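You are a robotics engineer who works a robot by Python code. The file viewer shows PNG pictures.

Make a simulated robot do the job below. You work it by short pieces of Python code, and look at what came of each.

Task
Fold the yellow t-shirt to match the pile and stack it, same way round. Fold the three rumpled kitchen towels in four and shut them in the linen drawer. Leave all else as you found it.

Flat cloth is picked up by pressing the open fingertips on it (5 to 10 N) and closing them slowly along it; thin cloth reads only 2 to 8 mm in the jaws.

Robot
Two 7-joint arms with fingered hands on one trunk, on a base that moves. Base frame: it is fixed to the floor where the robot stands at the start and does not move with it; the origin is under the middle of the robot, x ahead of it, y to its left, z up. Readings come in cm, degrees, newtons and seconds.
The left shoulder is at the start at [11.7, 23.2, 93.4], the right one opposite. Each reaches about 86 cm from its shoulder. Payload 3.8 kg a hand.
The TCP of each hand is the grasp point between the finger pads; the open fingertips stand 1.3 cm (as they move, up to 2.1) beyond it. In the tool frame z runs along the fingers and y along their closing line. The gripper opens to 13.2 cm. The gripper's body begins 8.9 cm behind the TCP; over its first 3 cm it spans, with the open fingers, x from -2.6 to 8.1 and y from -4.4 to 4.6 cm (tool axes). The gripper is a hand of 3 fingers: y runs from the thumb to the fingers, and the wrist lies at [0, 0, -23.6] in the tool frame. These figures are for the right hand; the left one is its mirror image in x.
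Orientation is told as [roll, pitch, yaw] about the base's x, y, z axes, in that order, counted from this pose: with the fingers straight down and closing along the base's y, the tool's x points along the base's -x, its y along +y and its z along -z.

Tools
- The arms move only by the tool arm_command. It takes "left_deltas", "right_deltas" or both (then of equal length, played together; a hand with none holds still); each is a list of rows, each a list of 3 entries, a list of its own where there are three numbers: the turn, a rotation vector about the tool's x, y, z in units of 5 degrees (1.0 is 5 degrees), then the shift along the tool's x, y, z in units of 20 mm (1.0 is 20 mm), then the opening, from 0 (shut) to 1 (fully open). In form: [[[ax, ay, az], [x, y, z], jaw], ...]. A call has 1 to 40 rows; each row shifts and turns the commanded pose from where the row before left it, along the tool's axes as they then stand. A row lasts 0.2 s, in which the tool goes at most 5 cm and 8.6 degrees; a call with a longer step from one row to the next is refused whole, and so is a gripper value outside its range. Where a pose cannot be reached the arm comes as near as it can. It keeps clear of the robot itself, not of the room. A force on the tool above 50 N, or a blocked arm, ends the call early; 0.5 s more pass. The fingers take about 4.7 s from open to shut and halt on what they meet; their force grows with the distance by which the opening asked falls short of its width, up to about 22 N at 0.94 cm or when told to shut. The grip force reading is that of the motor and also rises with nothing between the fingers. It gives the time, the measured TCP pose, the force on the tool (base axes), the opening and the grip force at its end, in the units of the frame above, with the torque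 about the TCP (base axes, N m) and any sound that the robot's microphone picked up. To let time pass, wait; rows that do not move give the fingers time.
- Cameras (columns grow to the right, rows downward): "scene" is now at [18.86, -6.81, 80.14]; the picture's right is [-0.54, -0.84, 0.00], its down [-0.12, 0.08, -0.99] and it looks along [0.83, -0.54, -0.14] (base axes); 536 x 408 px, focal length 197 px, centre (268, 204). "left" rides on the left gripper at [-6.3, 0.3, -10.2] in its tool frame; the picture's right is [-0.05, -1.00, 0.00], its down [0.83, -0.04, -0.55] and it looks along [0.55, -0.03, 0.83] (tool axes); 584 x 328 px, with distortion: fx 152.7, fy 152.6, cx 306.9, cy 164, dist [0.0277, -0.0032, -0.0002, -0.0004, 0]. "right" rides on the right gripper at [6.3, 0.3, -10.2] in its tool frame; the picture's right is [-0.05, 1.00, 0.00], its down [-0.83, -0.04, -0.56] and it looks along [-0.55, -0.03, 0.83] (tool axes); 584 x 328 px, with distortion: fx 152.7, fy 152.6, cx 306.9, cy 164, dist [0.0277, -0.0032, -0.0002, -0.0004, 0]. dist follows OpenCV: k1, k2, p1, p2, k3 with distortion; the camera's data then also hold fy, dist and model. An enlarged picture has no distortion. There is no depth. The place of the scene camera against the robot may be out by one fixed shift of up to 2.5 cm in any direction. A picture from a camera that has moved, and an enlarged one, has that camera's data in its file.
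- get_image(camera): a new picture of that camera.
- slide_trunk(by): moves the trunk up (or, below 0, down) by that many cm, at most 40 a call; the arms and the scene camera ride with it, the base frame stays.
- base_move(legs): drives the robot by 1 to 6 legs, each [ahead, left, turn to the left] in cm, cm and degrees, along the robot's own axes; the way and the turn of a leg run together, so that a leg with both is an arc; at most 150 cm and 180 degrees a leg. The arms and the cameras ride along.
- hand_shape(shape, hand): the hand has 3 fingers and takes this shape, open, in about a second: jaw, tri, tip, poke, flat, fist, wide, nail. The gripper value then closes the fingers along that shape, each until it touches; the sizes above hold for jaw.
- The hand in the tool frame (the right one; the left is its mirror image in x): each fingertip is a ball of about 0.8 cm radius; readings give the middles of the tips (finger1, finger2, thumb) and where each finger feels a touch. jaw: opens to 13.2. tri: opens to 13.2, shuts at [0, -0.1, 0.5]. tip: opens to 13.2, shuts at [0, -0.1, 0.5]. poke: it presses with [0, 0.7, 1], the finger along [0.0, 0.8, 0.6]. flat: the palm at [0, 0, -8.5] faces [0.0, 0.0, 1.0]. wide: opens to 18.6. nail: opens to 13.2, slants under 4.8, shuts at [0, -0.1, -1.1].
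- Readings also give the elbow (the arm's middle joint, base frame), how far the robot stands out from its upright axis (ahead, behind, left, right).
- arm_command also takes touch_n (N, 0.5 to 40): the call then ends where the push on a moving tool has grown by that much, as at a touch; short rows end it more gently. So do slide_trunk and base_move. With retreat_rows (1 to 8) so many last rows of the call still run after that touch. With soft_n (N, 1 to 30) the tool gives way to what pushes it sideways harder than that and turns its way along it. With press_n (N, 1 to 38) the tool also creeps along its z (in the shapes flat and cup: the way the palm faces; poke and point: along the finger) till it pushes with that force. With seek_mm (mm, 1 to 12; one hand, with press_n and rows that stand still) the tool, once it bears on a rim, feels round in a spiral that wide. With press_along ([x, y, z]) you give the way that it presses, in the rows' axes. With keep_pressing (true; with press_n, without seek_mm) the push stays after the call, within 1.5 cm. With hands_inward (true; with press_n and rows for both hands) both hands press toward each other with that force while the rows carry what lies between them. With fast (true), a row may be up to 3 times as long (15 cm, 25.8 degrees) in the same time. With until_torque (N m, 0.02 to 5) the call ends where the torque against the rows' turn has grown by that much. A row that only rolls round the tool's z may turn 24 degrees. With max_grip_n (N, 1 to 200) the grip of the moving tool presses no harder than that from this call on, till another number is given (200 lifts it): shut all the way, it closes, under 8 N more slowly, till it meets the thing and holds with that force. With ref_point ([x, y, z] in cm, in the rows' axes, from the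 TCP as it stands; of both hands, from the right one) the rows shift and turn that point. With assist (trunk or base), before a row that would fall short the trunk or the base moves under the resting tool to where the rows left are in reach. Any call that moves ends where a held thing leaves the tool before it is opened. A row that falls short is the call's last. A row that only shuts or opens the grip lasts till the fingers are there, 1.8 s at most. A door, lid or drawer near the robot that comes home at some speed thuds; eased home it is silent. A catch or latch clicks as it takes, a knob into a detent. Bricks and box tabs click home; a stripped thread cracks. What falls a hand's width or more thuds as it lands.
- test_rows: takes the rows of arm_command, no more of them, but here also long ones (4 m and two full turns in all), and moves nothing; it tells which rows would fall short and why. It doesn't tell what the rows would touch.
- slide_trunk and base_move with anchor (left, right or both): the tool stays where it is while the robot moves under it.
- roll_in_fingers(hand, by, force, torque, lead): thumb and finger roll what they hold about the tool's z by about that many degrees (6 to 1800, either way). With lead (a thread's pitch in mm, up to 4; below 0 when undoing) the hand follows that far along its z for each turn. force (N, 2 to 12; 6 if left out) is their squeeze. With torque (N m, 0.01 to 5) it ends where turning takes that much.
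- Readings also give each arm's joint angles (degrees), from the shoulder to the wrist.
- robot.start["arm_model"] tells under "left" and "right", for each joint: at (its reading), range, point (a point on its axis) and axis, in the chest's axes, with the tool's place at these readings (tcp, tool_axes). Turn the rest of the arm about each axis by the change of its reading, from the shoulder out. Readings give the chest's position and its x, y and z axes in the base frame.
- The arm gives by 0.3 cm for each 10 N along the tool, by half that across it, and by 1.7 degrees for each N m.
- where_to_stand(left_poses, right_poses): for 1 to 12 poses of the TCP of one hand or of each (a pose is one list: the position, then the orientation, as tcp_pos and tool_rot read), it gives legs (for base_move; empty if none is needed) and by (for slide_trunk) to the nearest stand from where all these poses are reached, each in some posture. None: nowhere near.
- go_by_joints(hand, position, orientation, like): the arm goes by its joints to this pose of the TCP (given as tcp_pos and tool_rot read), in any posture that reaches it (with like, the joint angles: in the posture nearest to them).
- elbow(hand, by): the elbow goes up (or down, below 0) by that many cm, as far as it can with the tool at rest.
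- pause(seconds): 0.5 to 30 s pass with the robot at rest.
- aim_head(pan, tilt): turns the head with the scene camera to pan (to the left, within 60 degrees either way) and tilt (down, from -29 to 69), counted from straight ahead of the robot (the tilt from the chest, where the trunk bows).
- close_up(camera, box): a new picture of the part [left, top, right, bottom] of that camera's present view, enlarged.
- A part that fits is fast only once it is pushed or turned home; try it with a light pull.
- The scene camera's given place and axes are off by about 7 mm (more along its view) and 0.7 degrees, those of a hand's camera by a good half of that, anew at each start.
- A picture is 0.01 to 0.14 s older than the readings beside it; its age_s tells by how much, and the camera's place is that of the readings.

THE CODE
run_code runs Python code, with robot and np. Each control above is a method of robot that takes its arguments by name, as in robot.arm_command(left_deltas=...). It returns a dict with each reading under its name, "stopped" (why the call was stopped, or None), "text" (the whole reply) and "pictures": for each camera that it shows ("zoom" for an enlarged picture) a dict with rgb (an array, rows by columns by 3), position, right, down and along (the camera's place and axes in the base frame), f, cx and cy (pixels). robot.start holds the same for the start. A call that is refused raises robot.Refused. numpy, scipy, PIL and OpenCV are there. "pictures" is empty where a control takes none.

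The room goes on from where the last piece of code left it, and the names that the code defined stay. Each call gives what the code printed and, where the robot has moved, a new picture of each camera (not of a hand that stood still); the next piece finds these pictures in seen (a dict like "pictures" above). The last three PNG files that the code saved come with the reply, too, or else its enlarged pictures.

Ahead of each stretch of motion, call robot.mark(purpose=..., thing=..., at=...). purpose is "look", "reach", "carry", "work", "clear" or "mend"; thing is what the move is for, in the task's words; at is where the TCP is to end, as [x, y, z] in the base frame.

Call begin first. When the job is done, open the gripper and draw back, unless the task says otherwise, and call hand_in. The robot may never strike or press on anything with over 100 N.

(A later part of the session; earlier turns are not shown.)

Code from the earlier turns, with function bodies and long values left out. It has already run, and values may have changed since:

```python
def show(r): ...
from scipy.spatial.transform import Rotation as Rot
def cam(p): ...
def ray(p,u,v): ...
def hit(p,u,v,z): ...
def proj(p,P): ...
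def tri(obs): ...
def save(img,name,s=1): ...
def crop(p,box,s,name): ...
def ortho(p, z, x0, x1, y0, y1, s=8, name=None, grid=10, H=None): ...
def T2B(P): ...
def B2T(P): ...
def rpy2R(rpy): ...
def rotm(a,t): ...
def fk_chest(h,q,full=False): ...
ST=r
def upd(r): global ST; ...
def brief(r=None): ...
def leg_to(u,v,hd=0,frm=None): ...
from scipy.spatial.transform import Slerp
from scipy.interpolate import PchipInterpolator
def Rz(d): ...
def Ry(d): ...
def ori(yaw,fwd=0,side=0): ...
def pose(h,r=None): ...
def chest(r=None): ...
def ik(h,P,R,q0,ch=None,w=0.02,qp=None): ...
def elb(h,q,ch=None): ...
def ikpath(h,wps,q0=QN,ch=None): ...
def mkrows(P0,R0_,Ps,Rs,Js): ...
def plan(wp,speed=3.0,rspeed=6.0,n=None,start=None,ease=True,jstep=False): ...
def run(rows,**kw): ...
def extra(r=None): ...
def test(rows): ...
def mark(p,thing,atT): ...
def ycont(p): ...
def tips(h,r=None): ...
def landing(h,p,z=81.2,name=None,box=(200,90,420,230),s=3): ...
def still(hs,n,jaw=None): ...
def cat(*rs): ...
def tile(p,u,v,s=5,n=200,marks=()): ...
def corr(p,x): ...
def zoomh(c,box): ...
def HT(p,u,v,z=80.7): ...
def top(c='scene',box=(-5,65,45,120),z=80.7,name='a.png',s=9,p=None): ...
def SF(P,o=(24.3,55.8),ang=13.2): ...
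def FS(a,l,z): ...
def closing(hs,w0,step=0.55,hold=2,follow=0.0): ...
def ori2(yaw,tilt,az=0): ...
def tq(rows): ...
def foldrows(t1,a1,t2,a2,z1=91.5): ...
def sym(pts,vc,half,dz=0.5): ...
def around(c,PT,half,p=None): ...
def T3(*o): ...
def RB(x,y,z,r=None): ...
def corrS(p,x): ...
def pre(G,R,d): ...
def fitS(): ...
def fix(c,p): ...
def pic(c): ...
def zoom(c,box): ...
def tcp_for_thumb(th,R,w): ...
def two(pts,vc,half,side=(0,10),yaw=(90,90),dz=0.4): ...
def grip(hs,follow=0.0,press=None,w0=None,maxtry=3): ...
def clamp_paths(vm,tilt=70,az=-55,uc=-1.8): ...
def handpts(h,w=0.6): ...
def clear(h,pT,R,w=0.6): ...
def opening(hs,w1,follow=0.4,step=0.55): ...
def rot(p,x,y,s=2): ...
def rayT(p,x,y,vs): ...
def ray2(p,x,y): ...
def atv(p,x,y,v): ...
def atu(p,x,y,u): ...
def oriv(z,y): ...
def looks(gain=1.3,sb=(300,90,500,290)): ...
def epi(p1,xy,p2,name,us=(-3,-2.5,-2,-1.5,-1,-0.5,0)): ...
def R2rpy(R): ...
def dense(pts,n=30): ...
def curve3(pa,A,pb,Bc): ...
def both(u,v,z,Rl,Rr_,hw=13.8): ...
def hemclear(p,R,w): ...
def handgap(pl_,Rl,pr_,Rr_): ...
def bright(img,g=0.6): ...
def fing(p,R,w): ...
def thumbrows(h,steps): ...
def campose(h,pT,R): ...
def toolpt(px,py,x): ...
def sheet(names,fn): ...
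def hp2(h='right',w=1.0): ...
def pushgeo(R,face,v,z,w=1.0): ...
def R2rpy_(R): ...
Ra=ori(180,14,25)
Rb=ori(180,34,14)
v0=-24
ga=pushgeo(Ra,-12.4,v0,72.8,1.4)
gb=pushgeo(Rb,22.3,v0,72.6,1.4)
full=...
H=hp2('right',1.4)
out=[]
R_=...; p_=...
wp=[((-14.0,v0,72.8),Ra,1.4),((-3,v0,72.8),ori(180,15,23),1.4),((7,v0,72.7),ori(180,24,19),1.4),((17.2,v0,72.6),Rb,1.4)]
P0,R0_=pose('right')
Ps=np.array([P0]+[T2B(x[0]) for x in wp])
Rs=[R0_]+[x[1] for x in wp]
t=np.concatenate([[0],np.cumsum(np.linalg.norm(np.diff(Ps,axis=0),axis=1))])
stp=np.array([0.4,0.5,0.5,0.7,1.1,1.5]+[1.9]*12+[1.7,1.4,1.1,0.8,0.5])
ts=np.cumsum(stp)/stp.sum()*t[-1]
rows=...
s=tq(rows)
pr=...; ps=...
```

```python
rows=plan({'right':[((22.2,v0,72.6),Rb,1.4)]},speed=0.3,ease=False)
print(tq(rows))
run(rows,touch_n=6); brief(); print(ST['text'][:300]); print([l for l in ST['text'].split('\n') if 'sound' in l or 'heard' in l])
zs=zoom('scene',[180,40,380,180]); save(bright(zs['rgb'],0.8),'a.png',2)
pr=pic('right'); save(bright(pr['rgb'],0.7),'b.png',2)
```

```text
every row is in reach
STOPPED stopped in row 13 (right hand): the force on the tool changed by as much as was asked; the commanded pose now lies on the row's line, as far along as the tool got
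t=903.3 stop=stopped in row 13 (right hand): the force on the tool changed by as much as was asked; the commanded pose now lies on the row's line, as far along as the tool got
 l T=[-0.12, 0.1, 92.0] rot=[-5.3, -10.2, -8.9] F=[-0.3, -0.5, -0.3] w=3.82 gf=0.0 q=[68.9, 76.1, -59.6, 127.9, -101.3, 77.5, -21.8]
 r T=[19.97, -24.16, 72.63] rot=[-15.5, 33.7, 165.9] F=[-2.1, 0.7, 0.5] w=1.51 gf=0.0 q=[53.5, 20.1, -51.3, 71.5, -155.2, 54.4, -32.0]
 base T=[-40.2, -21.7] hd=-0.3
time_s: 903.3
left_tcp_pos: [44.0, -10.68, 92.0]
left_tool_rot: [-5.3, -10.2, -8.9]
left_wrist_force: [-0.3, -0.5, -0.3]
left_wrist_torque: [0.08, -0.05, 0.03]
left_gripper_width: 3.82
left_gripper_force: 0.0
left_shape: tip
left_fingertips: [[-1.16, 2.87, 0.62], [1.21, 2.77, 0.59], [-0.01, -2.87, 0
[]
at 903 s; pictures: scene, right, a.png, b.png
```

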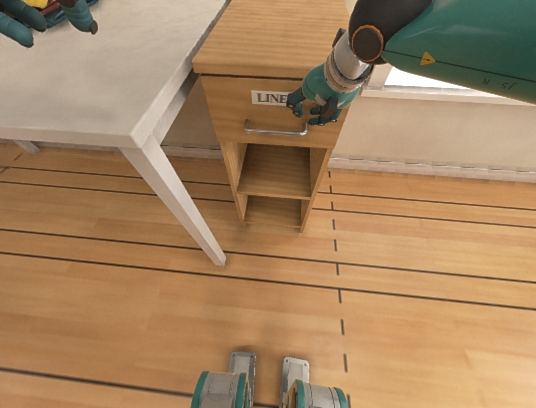

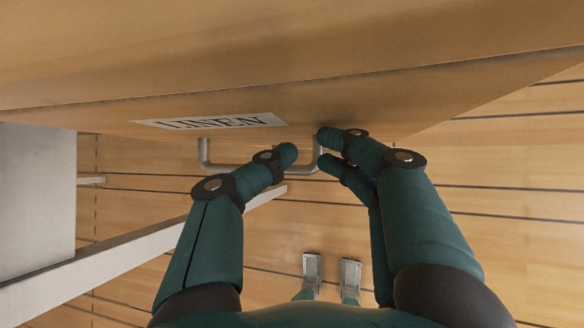

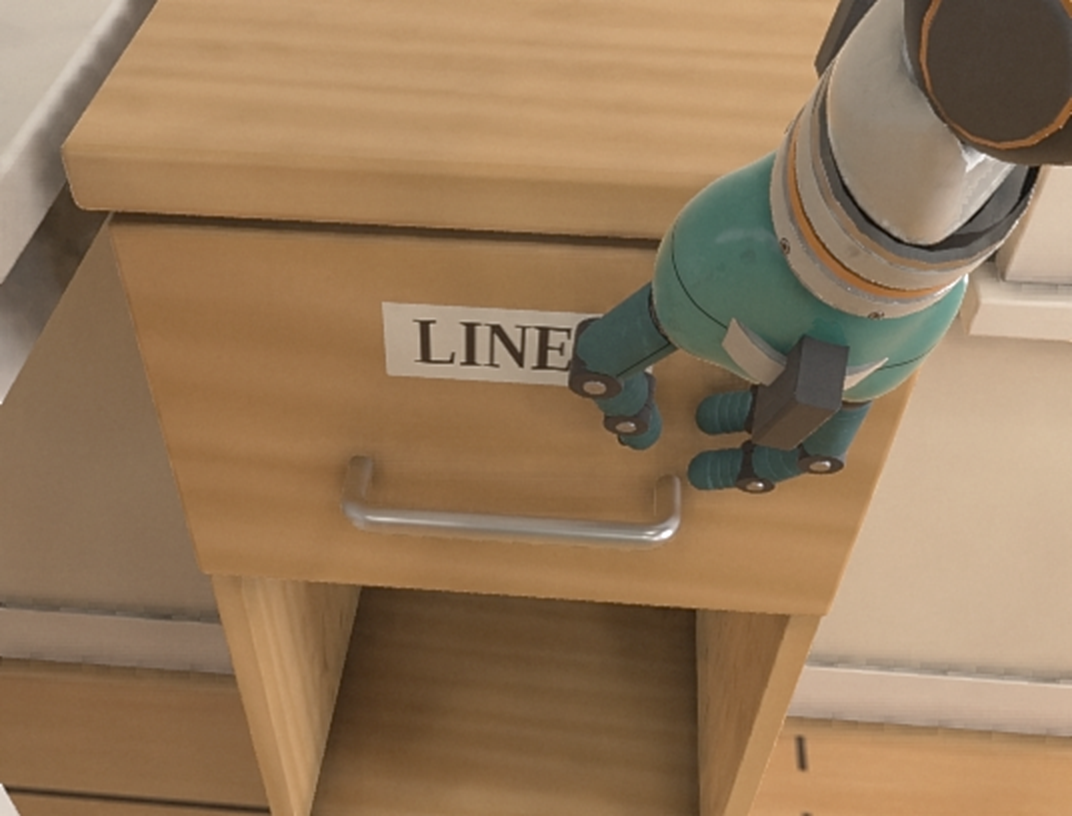

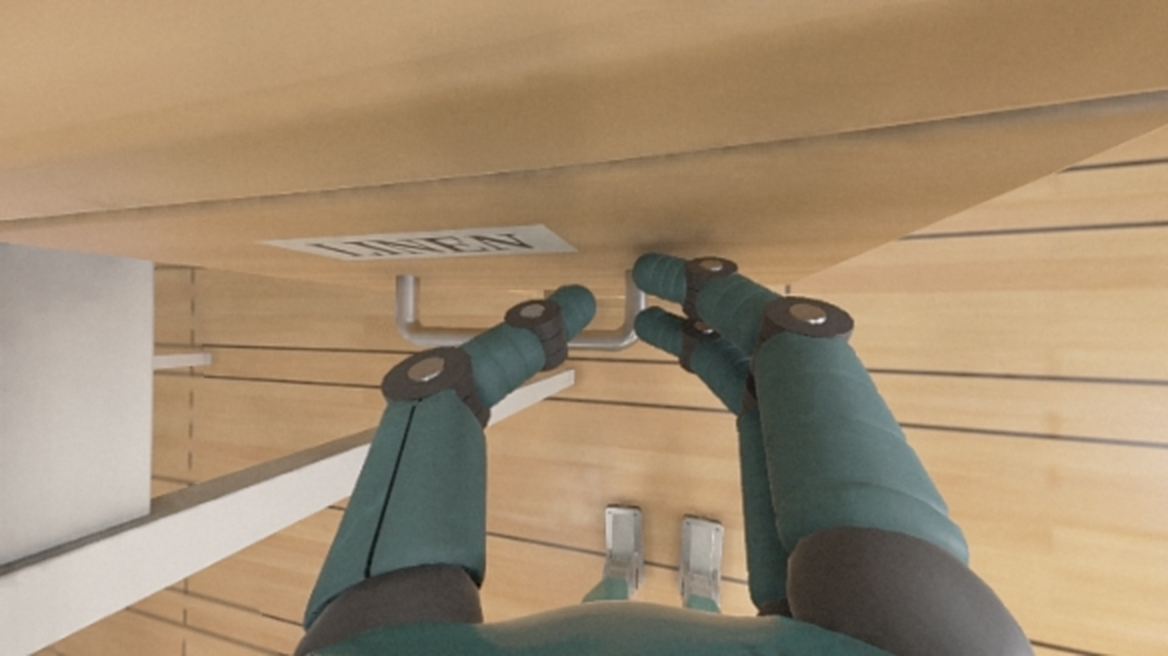

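```python
wp={'right':[((16.5,-24.8,75.0),ori(180,31,14),3.0),((9,-31,81),ori(180,20,12),13.2),((-3,-42,87),ori(180,10,8),13.2)],
    'left':[((-0.7,1.0,92.2),ori(0,10,-5),6.0),((-3,4.5,92.7),ori(0,10,-6),13.2),((-6,9,93),ori(0,10,-8),13.2)]}
rows=plan(wp,speed=2.2); s=tq(rows); print(len(rows['right_deltas']),s)
if s.startswith('every'):
    mark('clear','linen drawer',(-3,-42,87))
    run(rows); brief()
    ps=pic('scene'); save(bright(ps['rgb'],0.8),'a.png',2)
    zs=zoom('scene',[180,40,380,180]); save(bright(zs['rgb'],0.8),'b.png',2)
```

```text
18 every row is in reach
t=907.3 stop=None
 l T=[-6.02, 8.95, 92.97] rot=[-8.1, -9.9, -8.5] F=[-0.3, -0.5, -0.2] w=13.14 gf=0.0 q=[57.7, 101.7, -56.2, 135.9, -91.4, 61.0, -36.9]
 r T=[-2.97, -42.08, 86.85] rot=[-8.3, 10.2, 170.0] F=[0.1, 0.2, -0.3] w=13.14 gf=0.1 q=[39.9, 58.3, -32.8, 130.8, -117.1, 93.7, -25.5]
 base T=[-40.2, -21.7] hd=-0.3
at 907 s; pictures: scene, right, left, a.png, b.png
```

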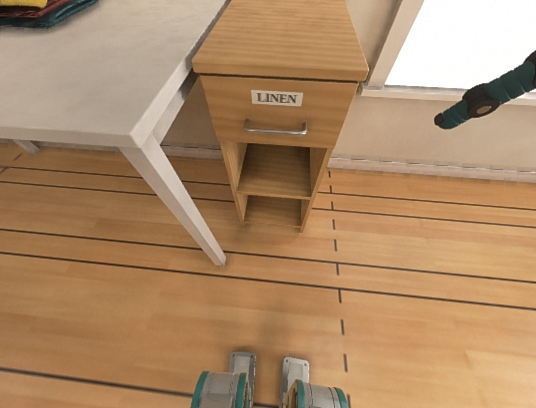

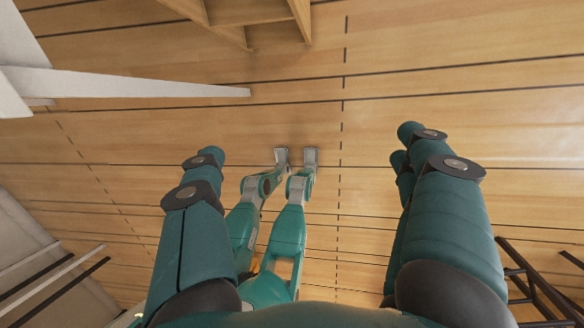

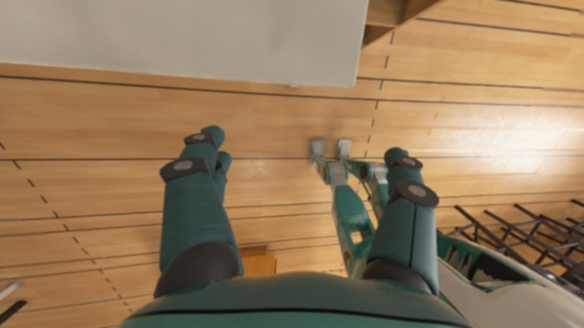

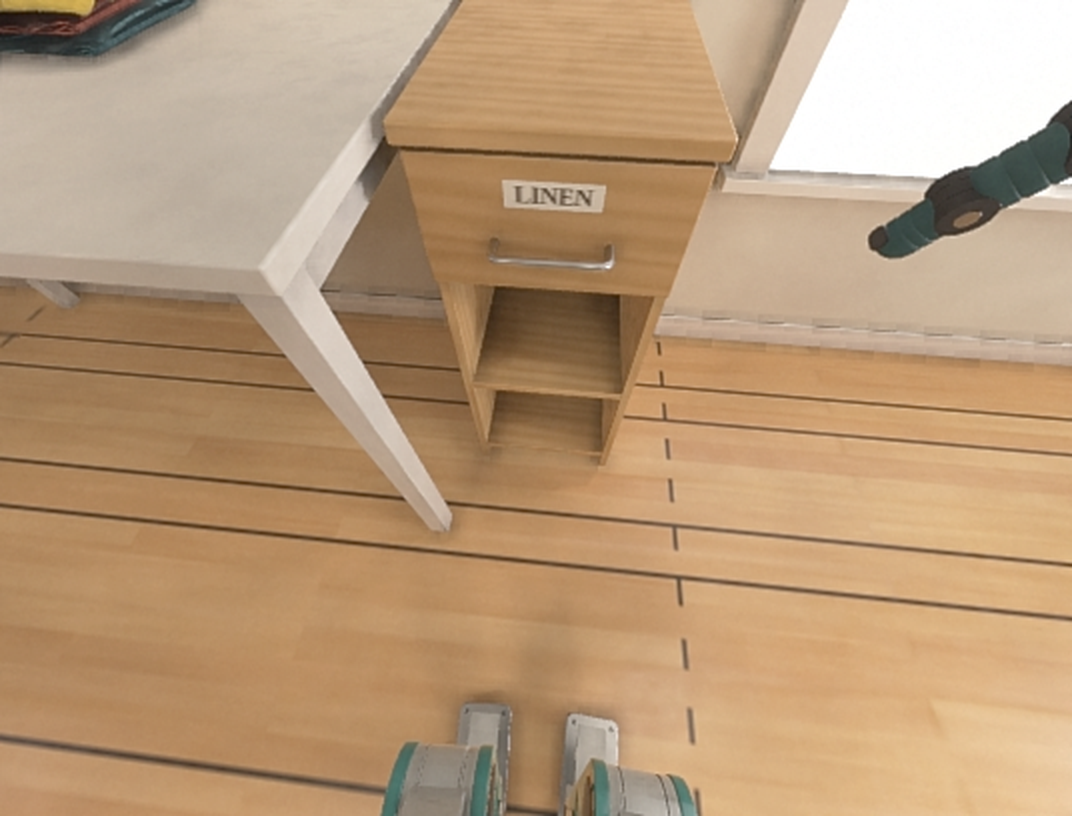

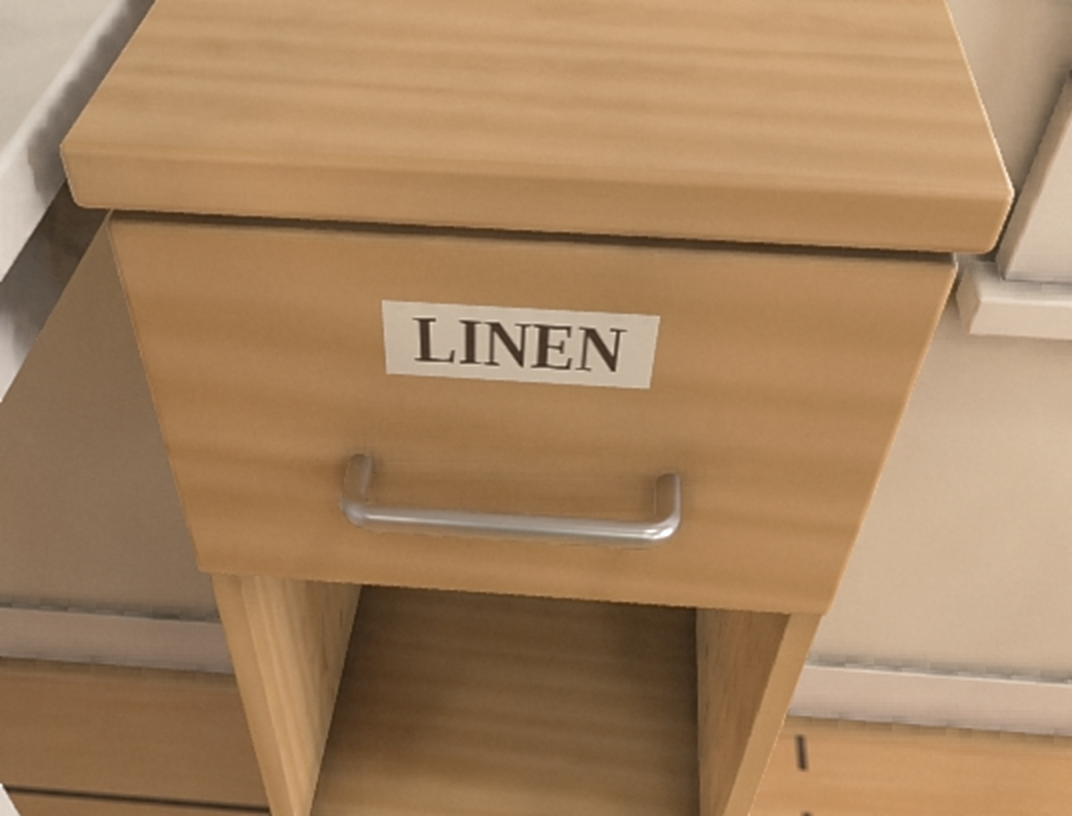

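```python
print('bar',HT(zs,510/2,526/2,68.5).round(1))
mark('look','yellow t-shirt on the pile',(-3,-42,87))
upd(robot.aim_head(pan=40,tilt=22))
ps=pic('scene'); save(bright(ps['rgb'],0.9),'a.png',2)
c_=proj(ps,T2B((43,47,84)))[0]; print(c_)
zs=zoom('scene',[max(c_[0]-60,0),c_[1]-45,c_[0]+60,c_[1]+45]); save(bright(zs['rgb'],0.9),'b.png',2)
save(bright(robot.start['pictures']['scene']['rgb'],0.9),'c.png',2)
```

```text
bar [ 16.7 -18.   68.5]
[255.05 173.1 ]
at 909 s; pictures: scene, a.png, b.png, c.png
```

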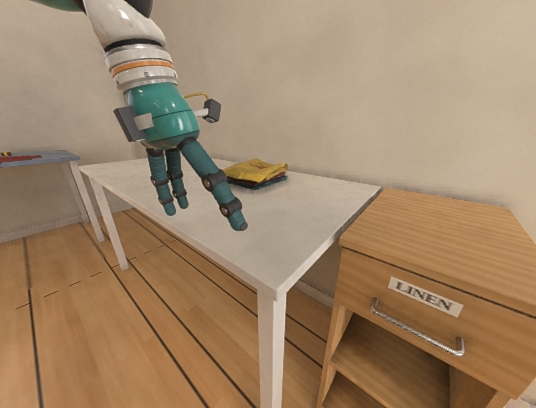

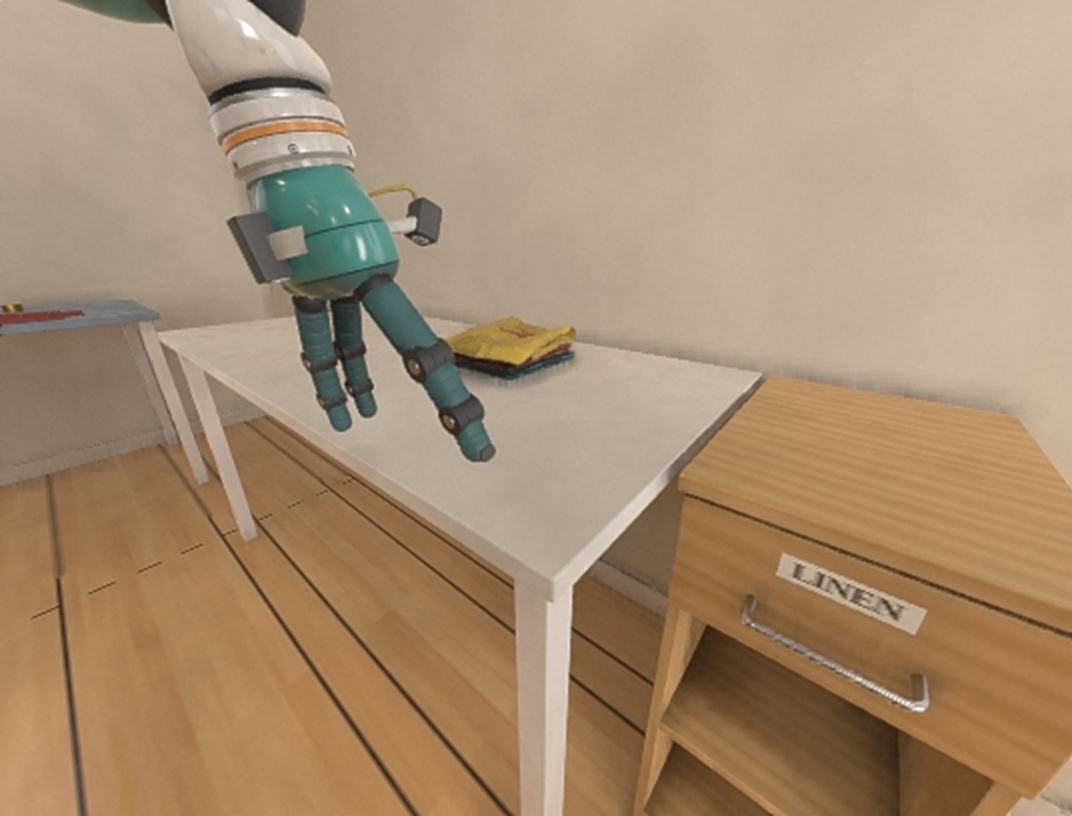

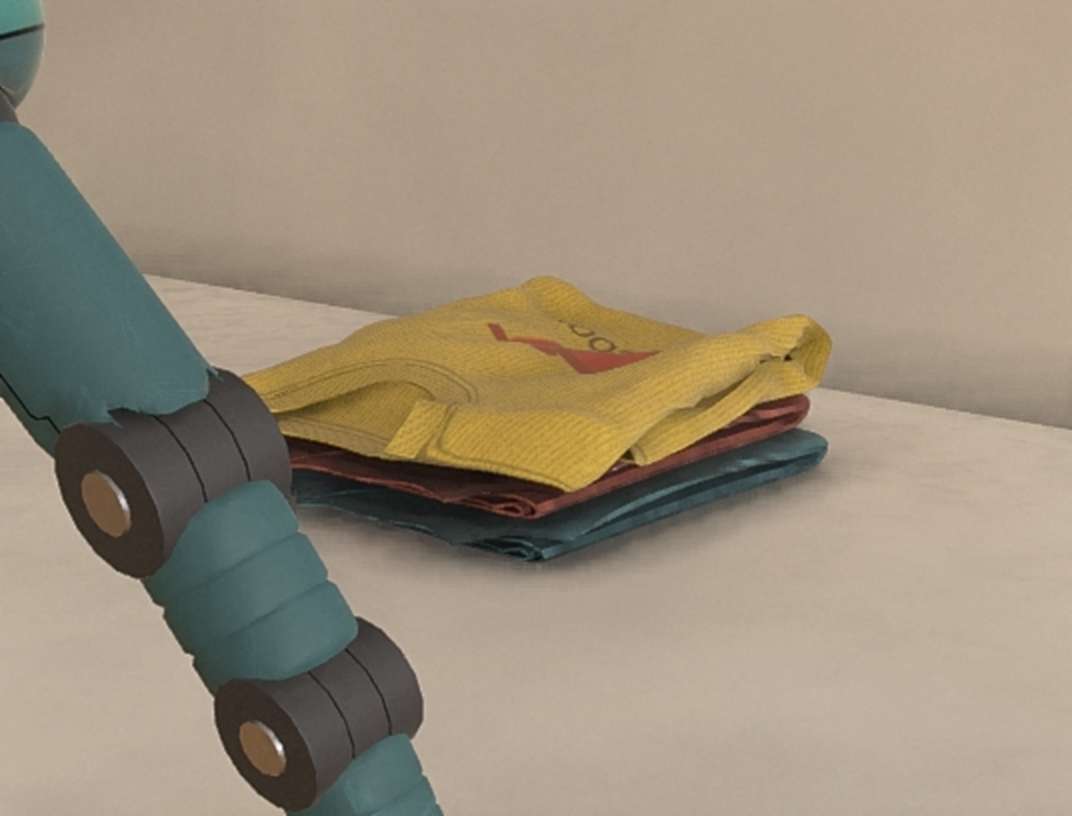

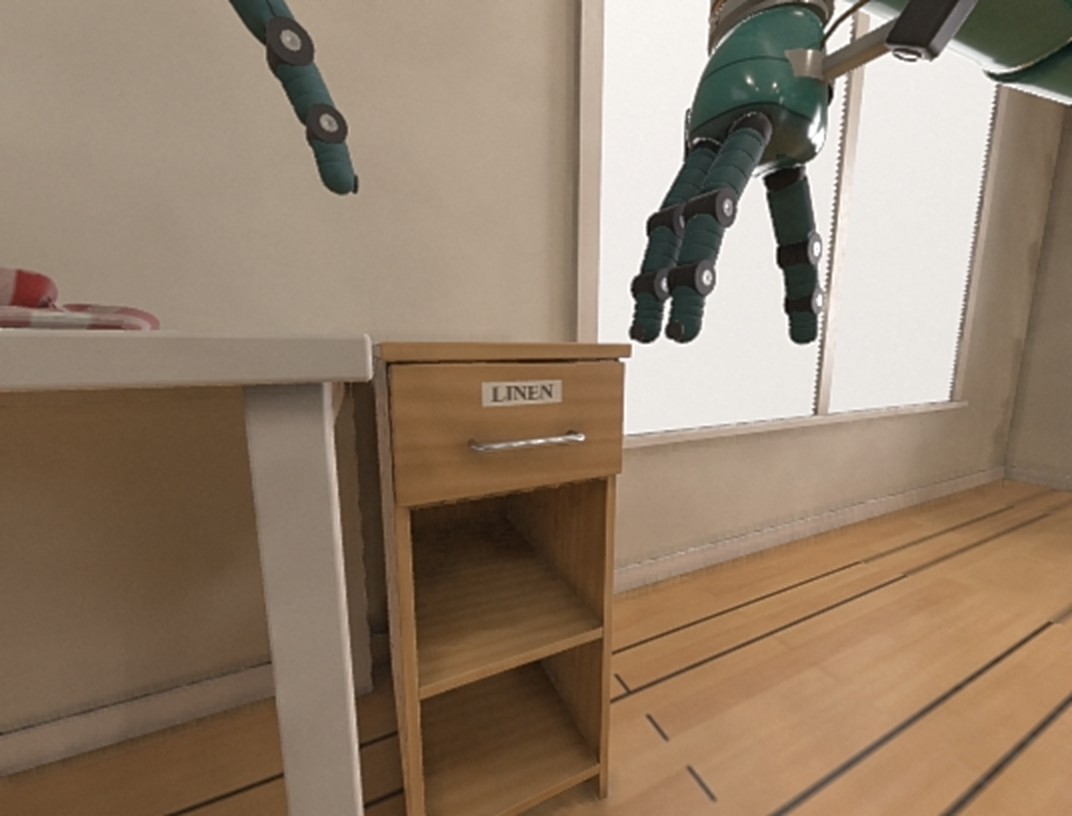

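```python
zs=zoom('scene',[310,215,420,345]); save(bright(zs['rgb'],0.7),'a.png',2)
im=robot.start['pictures']['scene']['rgb'][160:270,170:330]; save(bright(im,0.7),'b.png',6)
ps=pic('scene')
for nm,px,z in [('top front-left',(679/2,478/2),80.5),('top front-left low',(681/2,493/2),77.8),('panel top-left',(686/2,499/2),77.3),('bar left',(748/2,620/2),68.5),('bar right',(922/2,706/2),68.5)]:
    print(nm,HT(ps,px[0],px[1],z).round(1))
```

```text
top front-left [19.9 -1.2 80.5]
top front-left low [21.4 -1.3 77.8]
panel top-left [21.3 -1.9 77.3]
bar left [ 17.6 -11.2  68.5]
bar right [ 18.1 -24.7  68.5]
at 909 s; pictures: a.png, b.png
```

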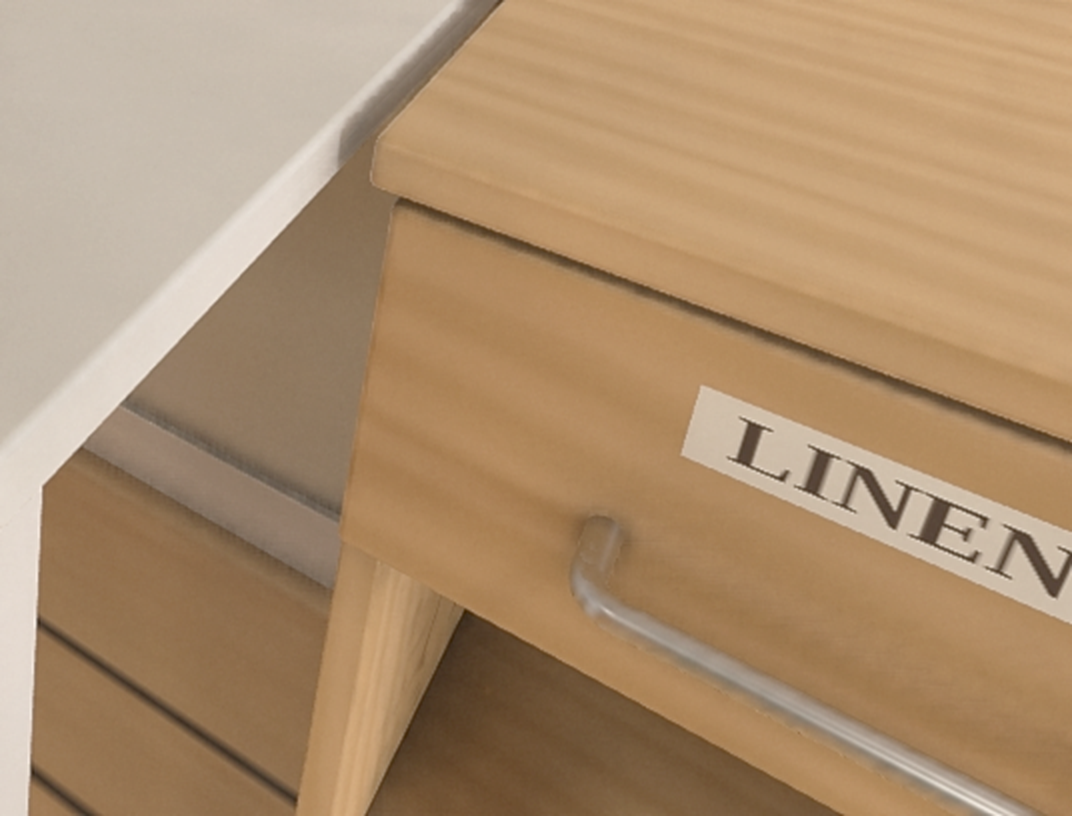

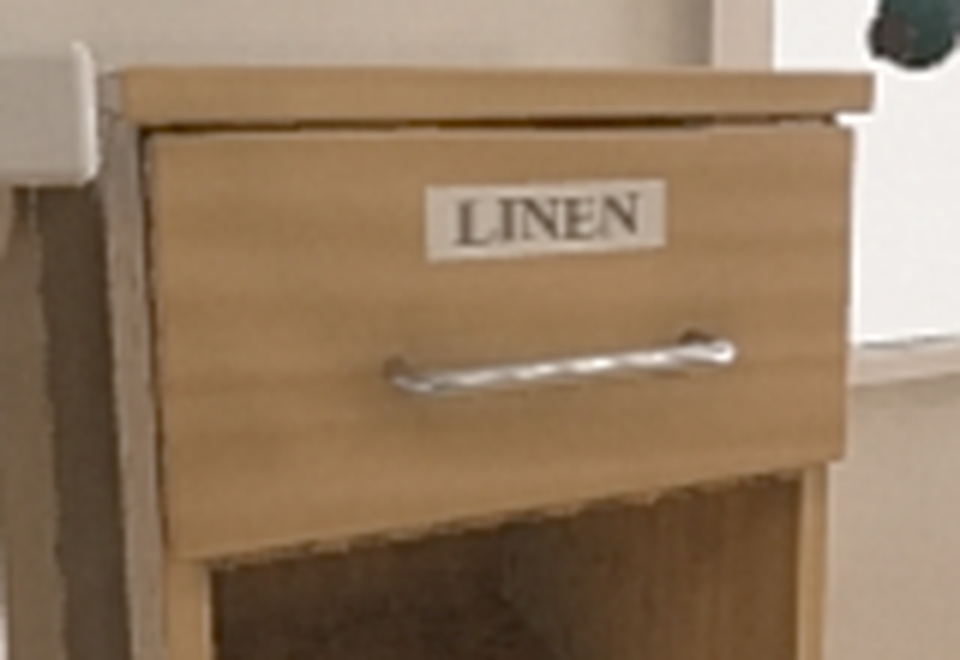

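Request:
hand_in()

```text
Handed in.
```

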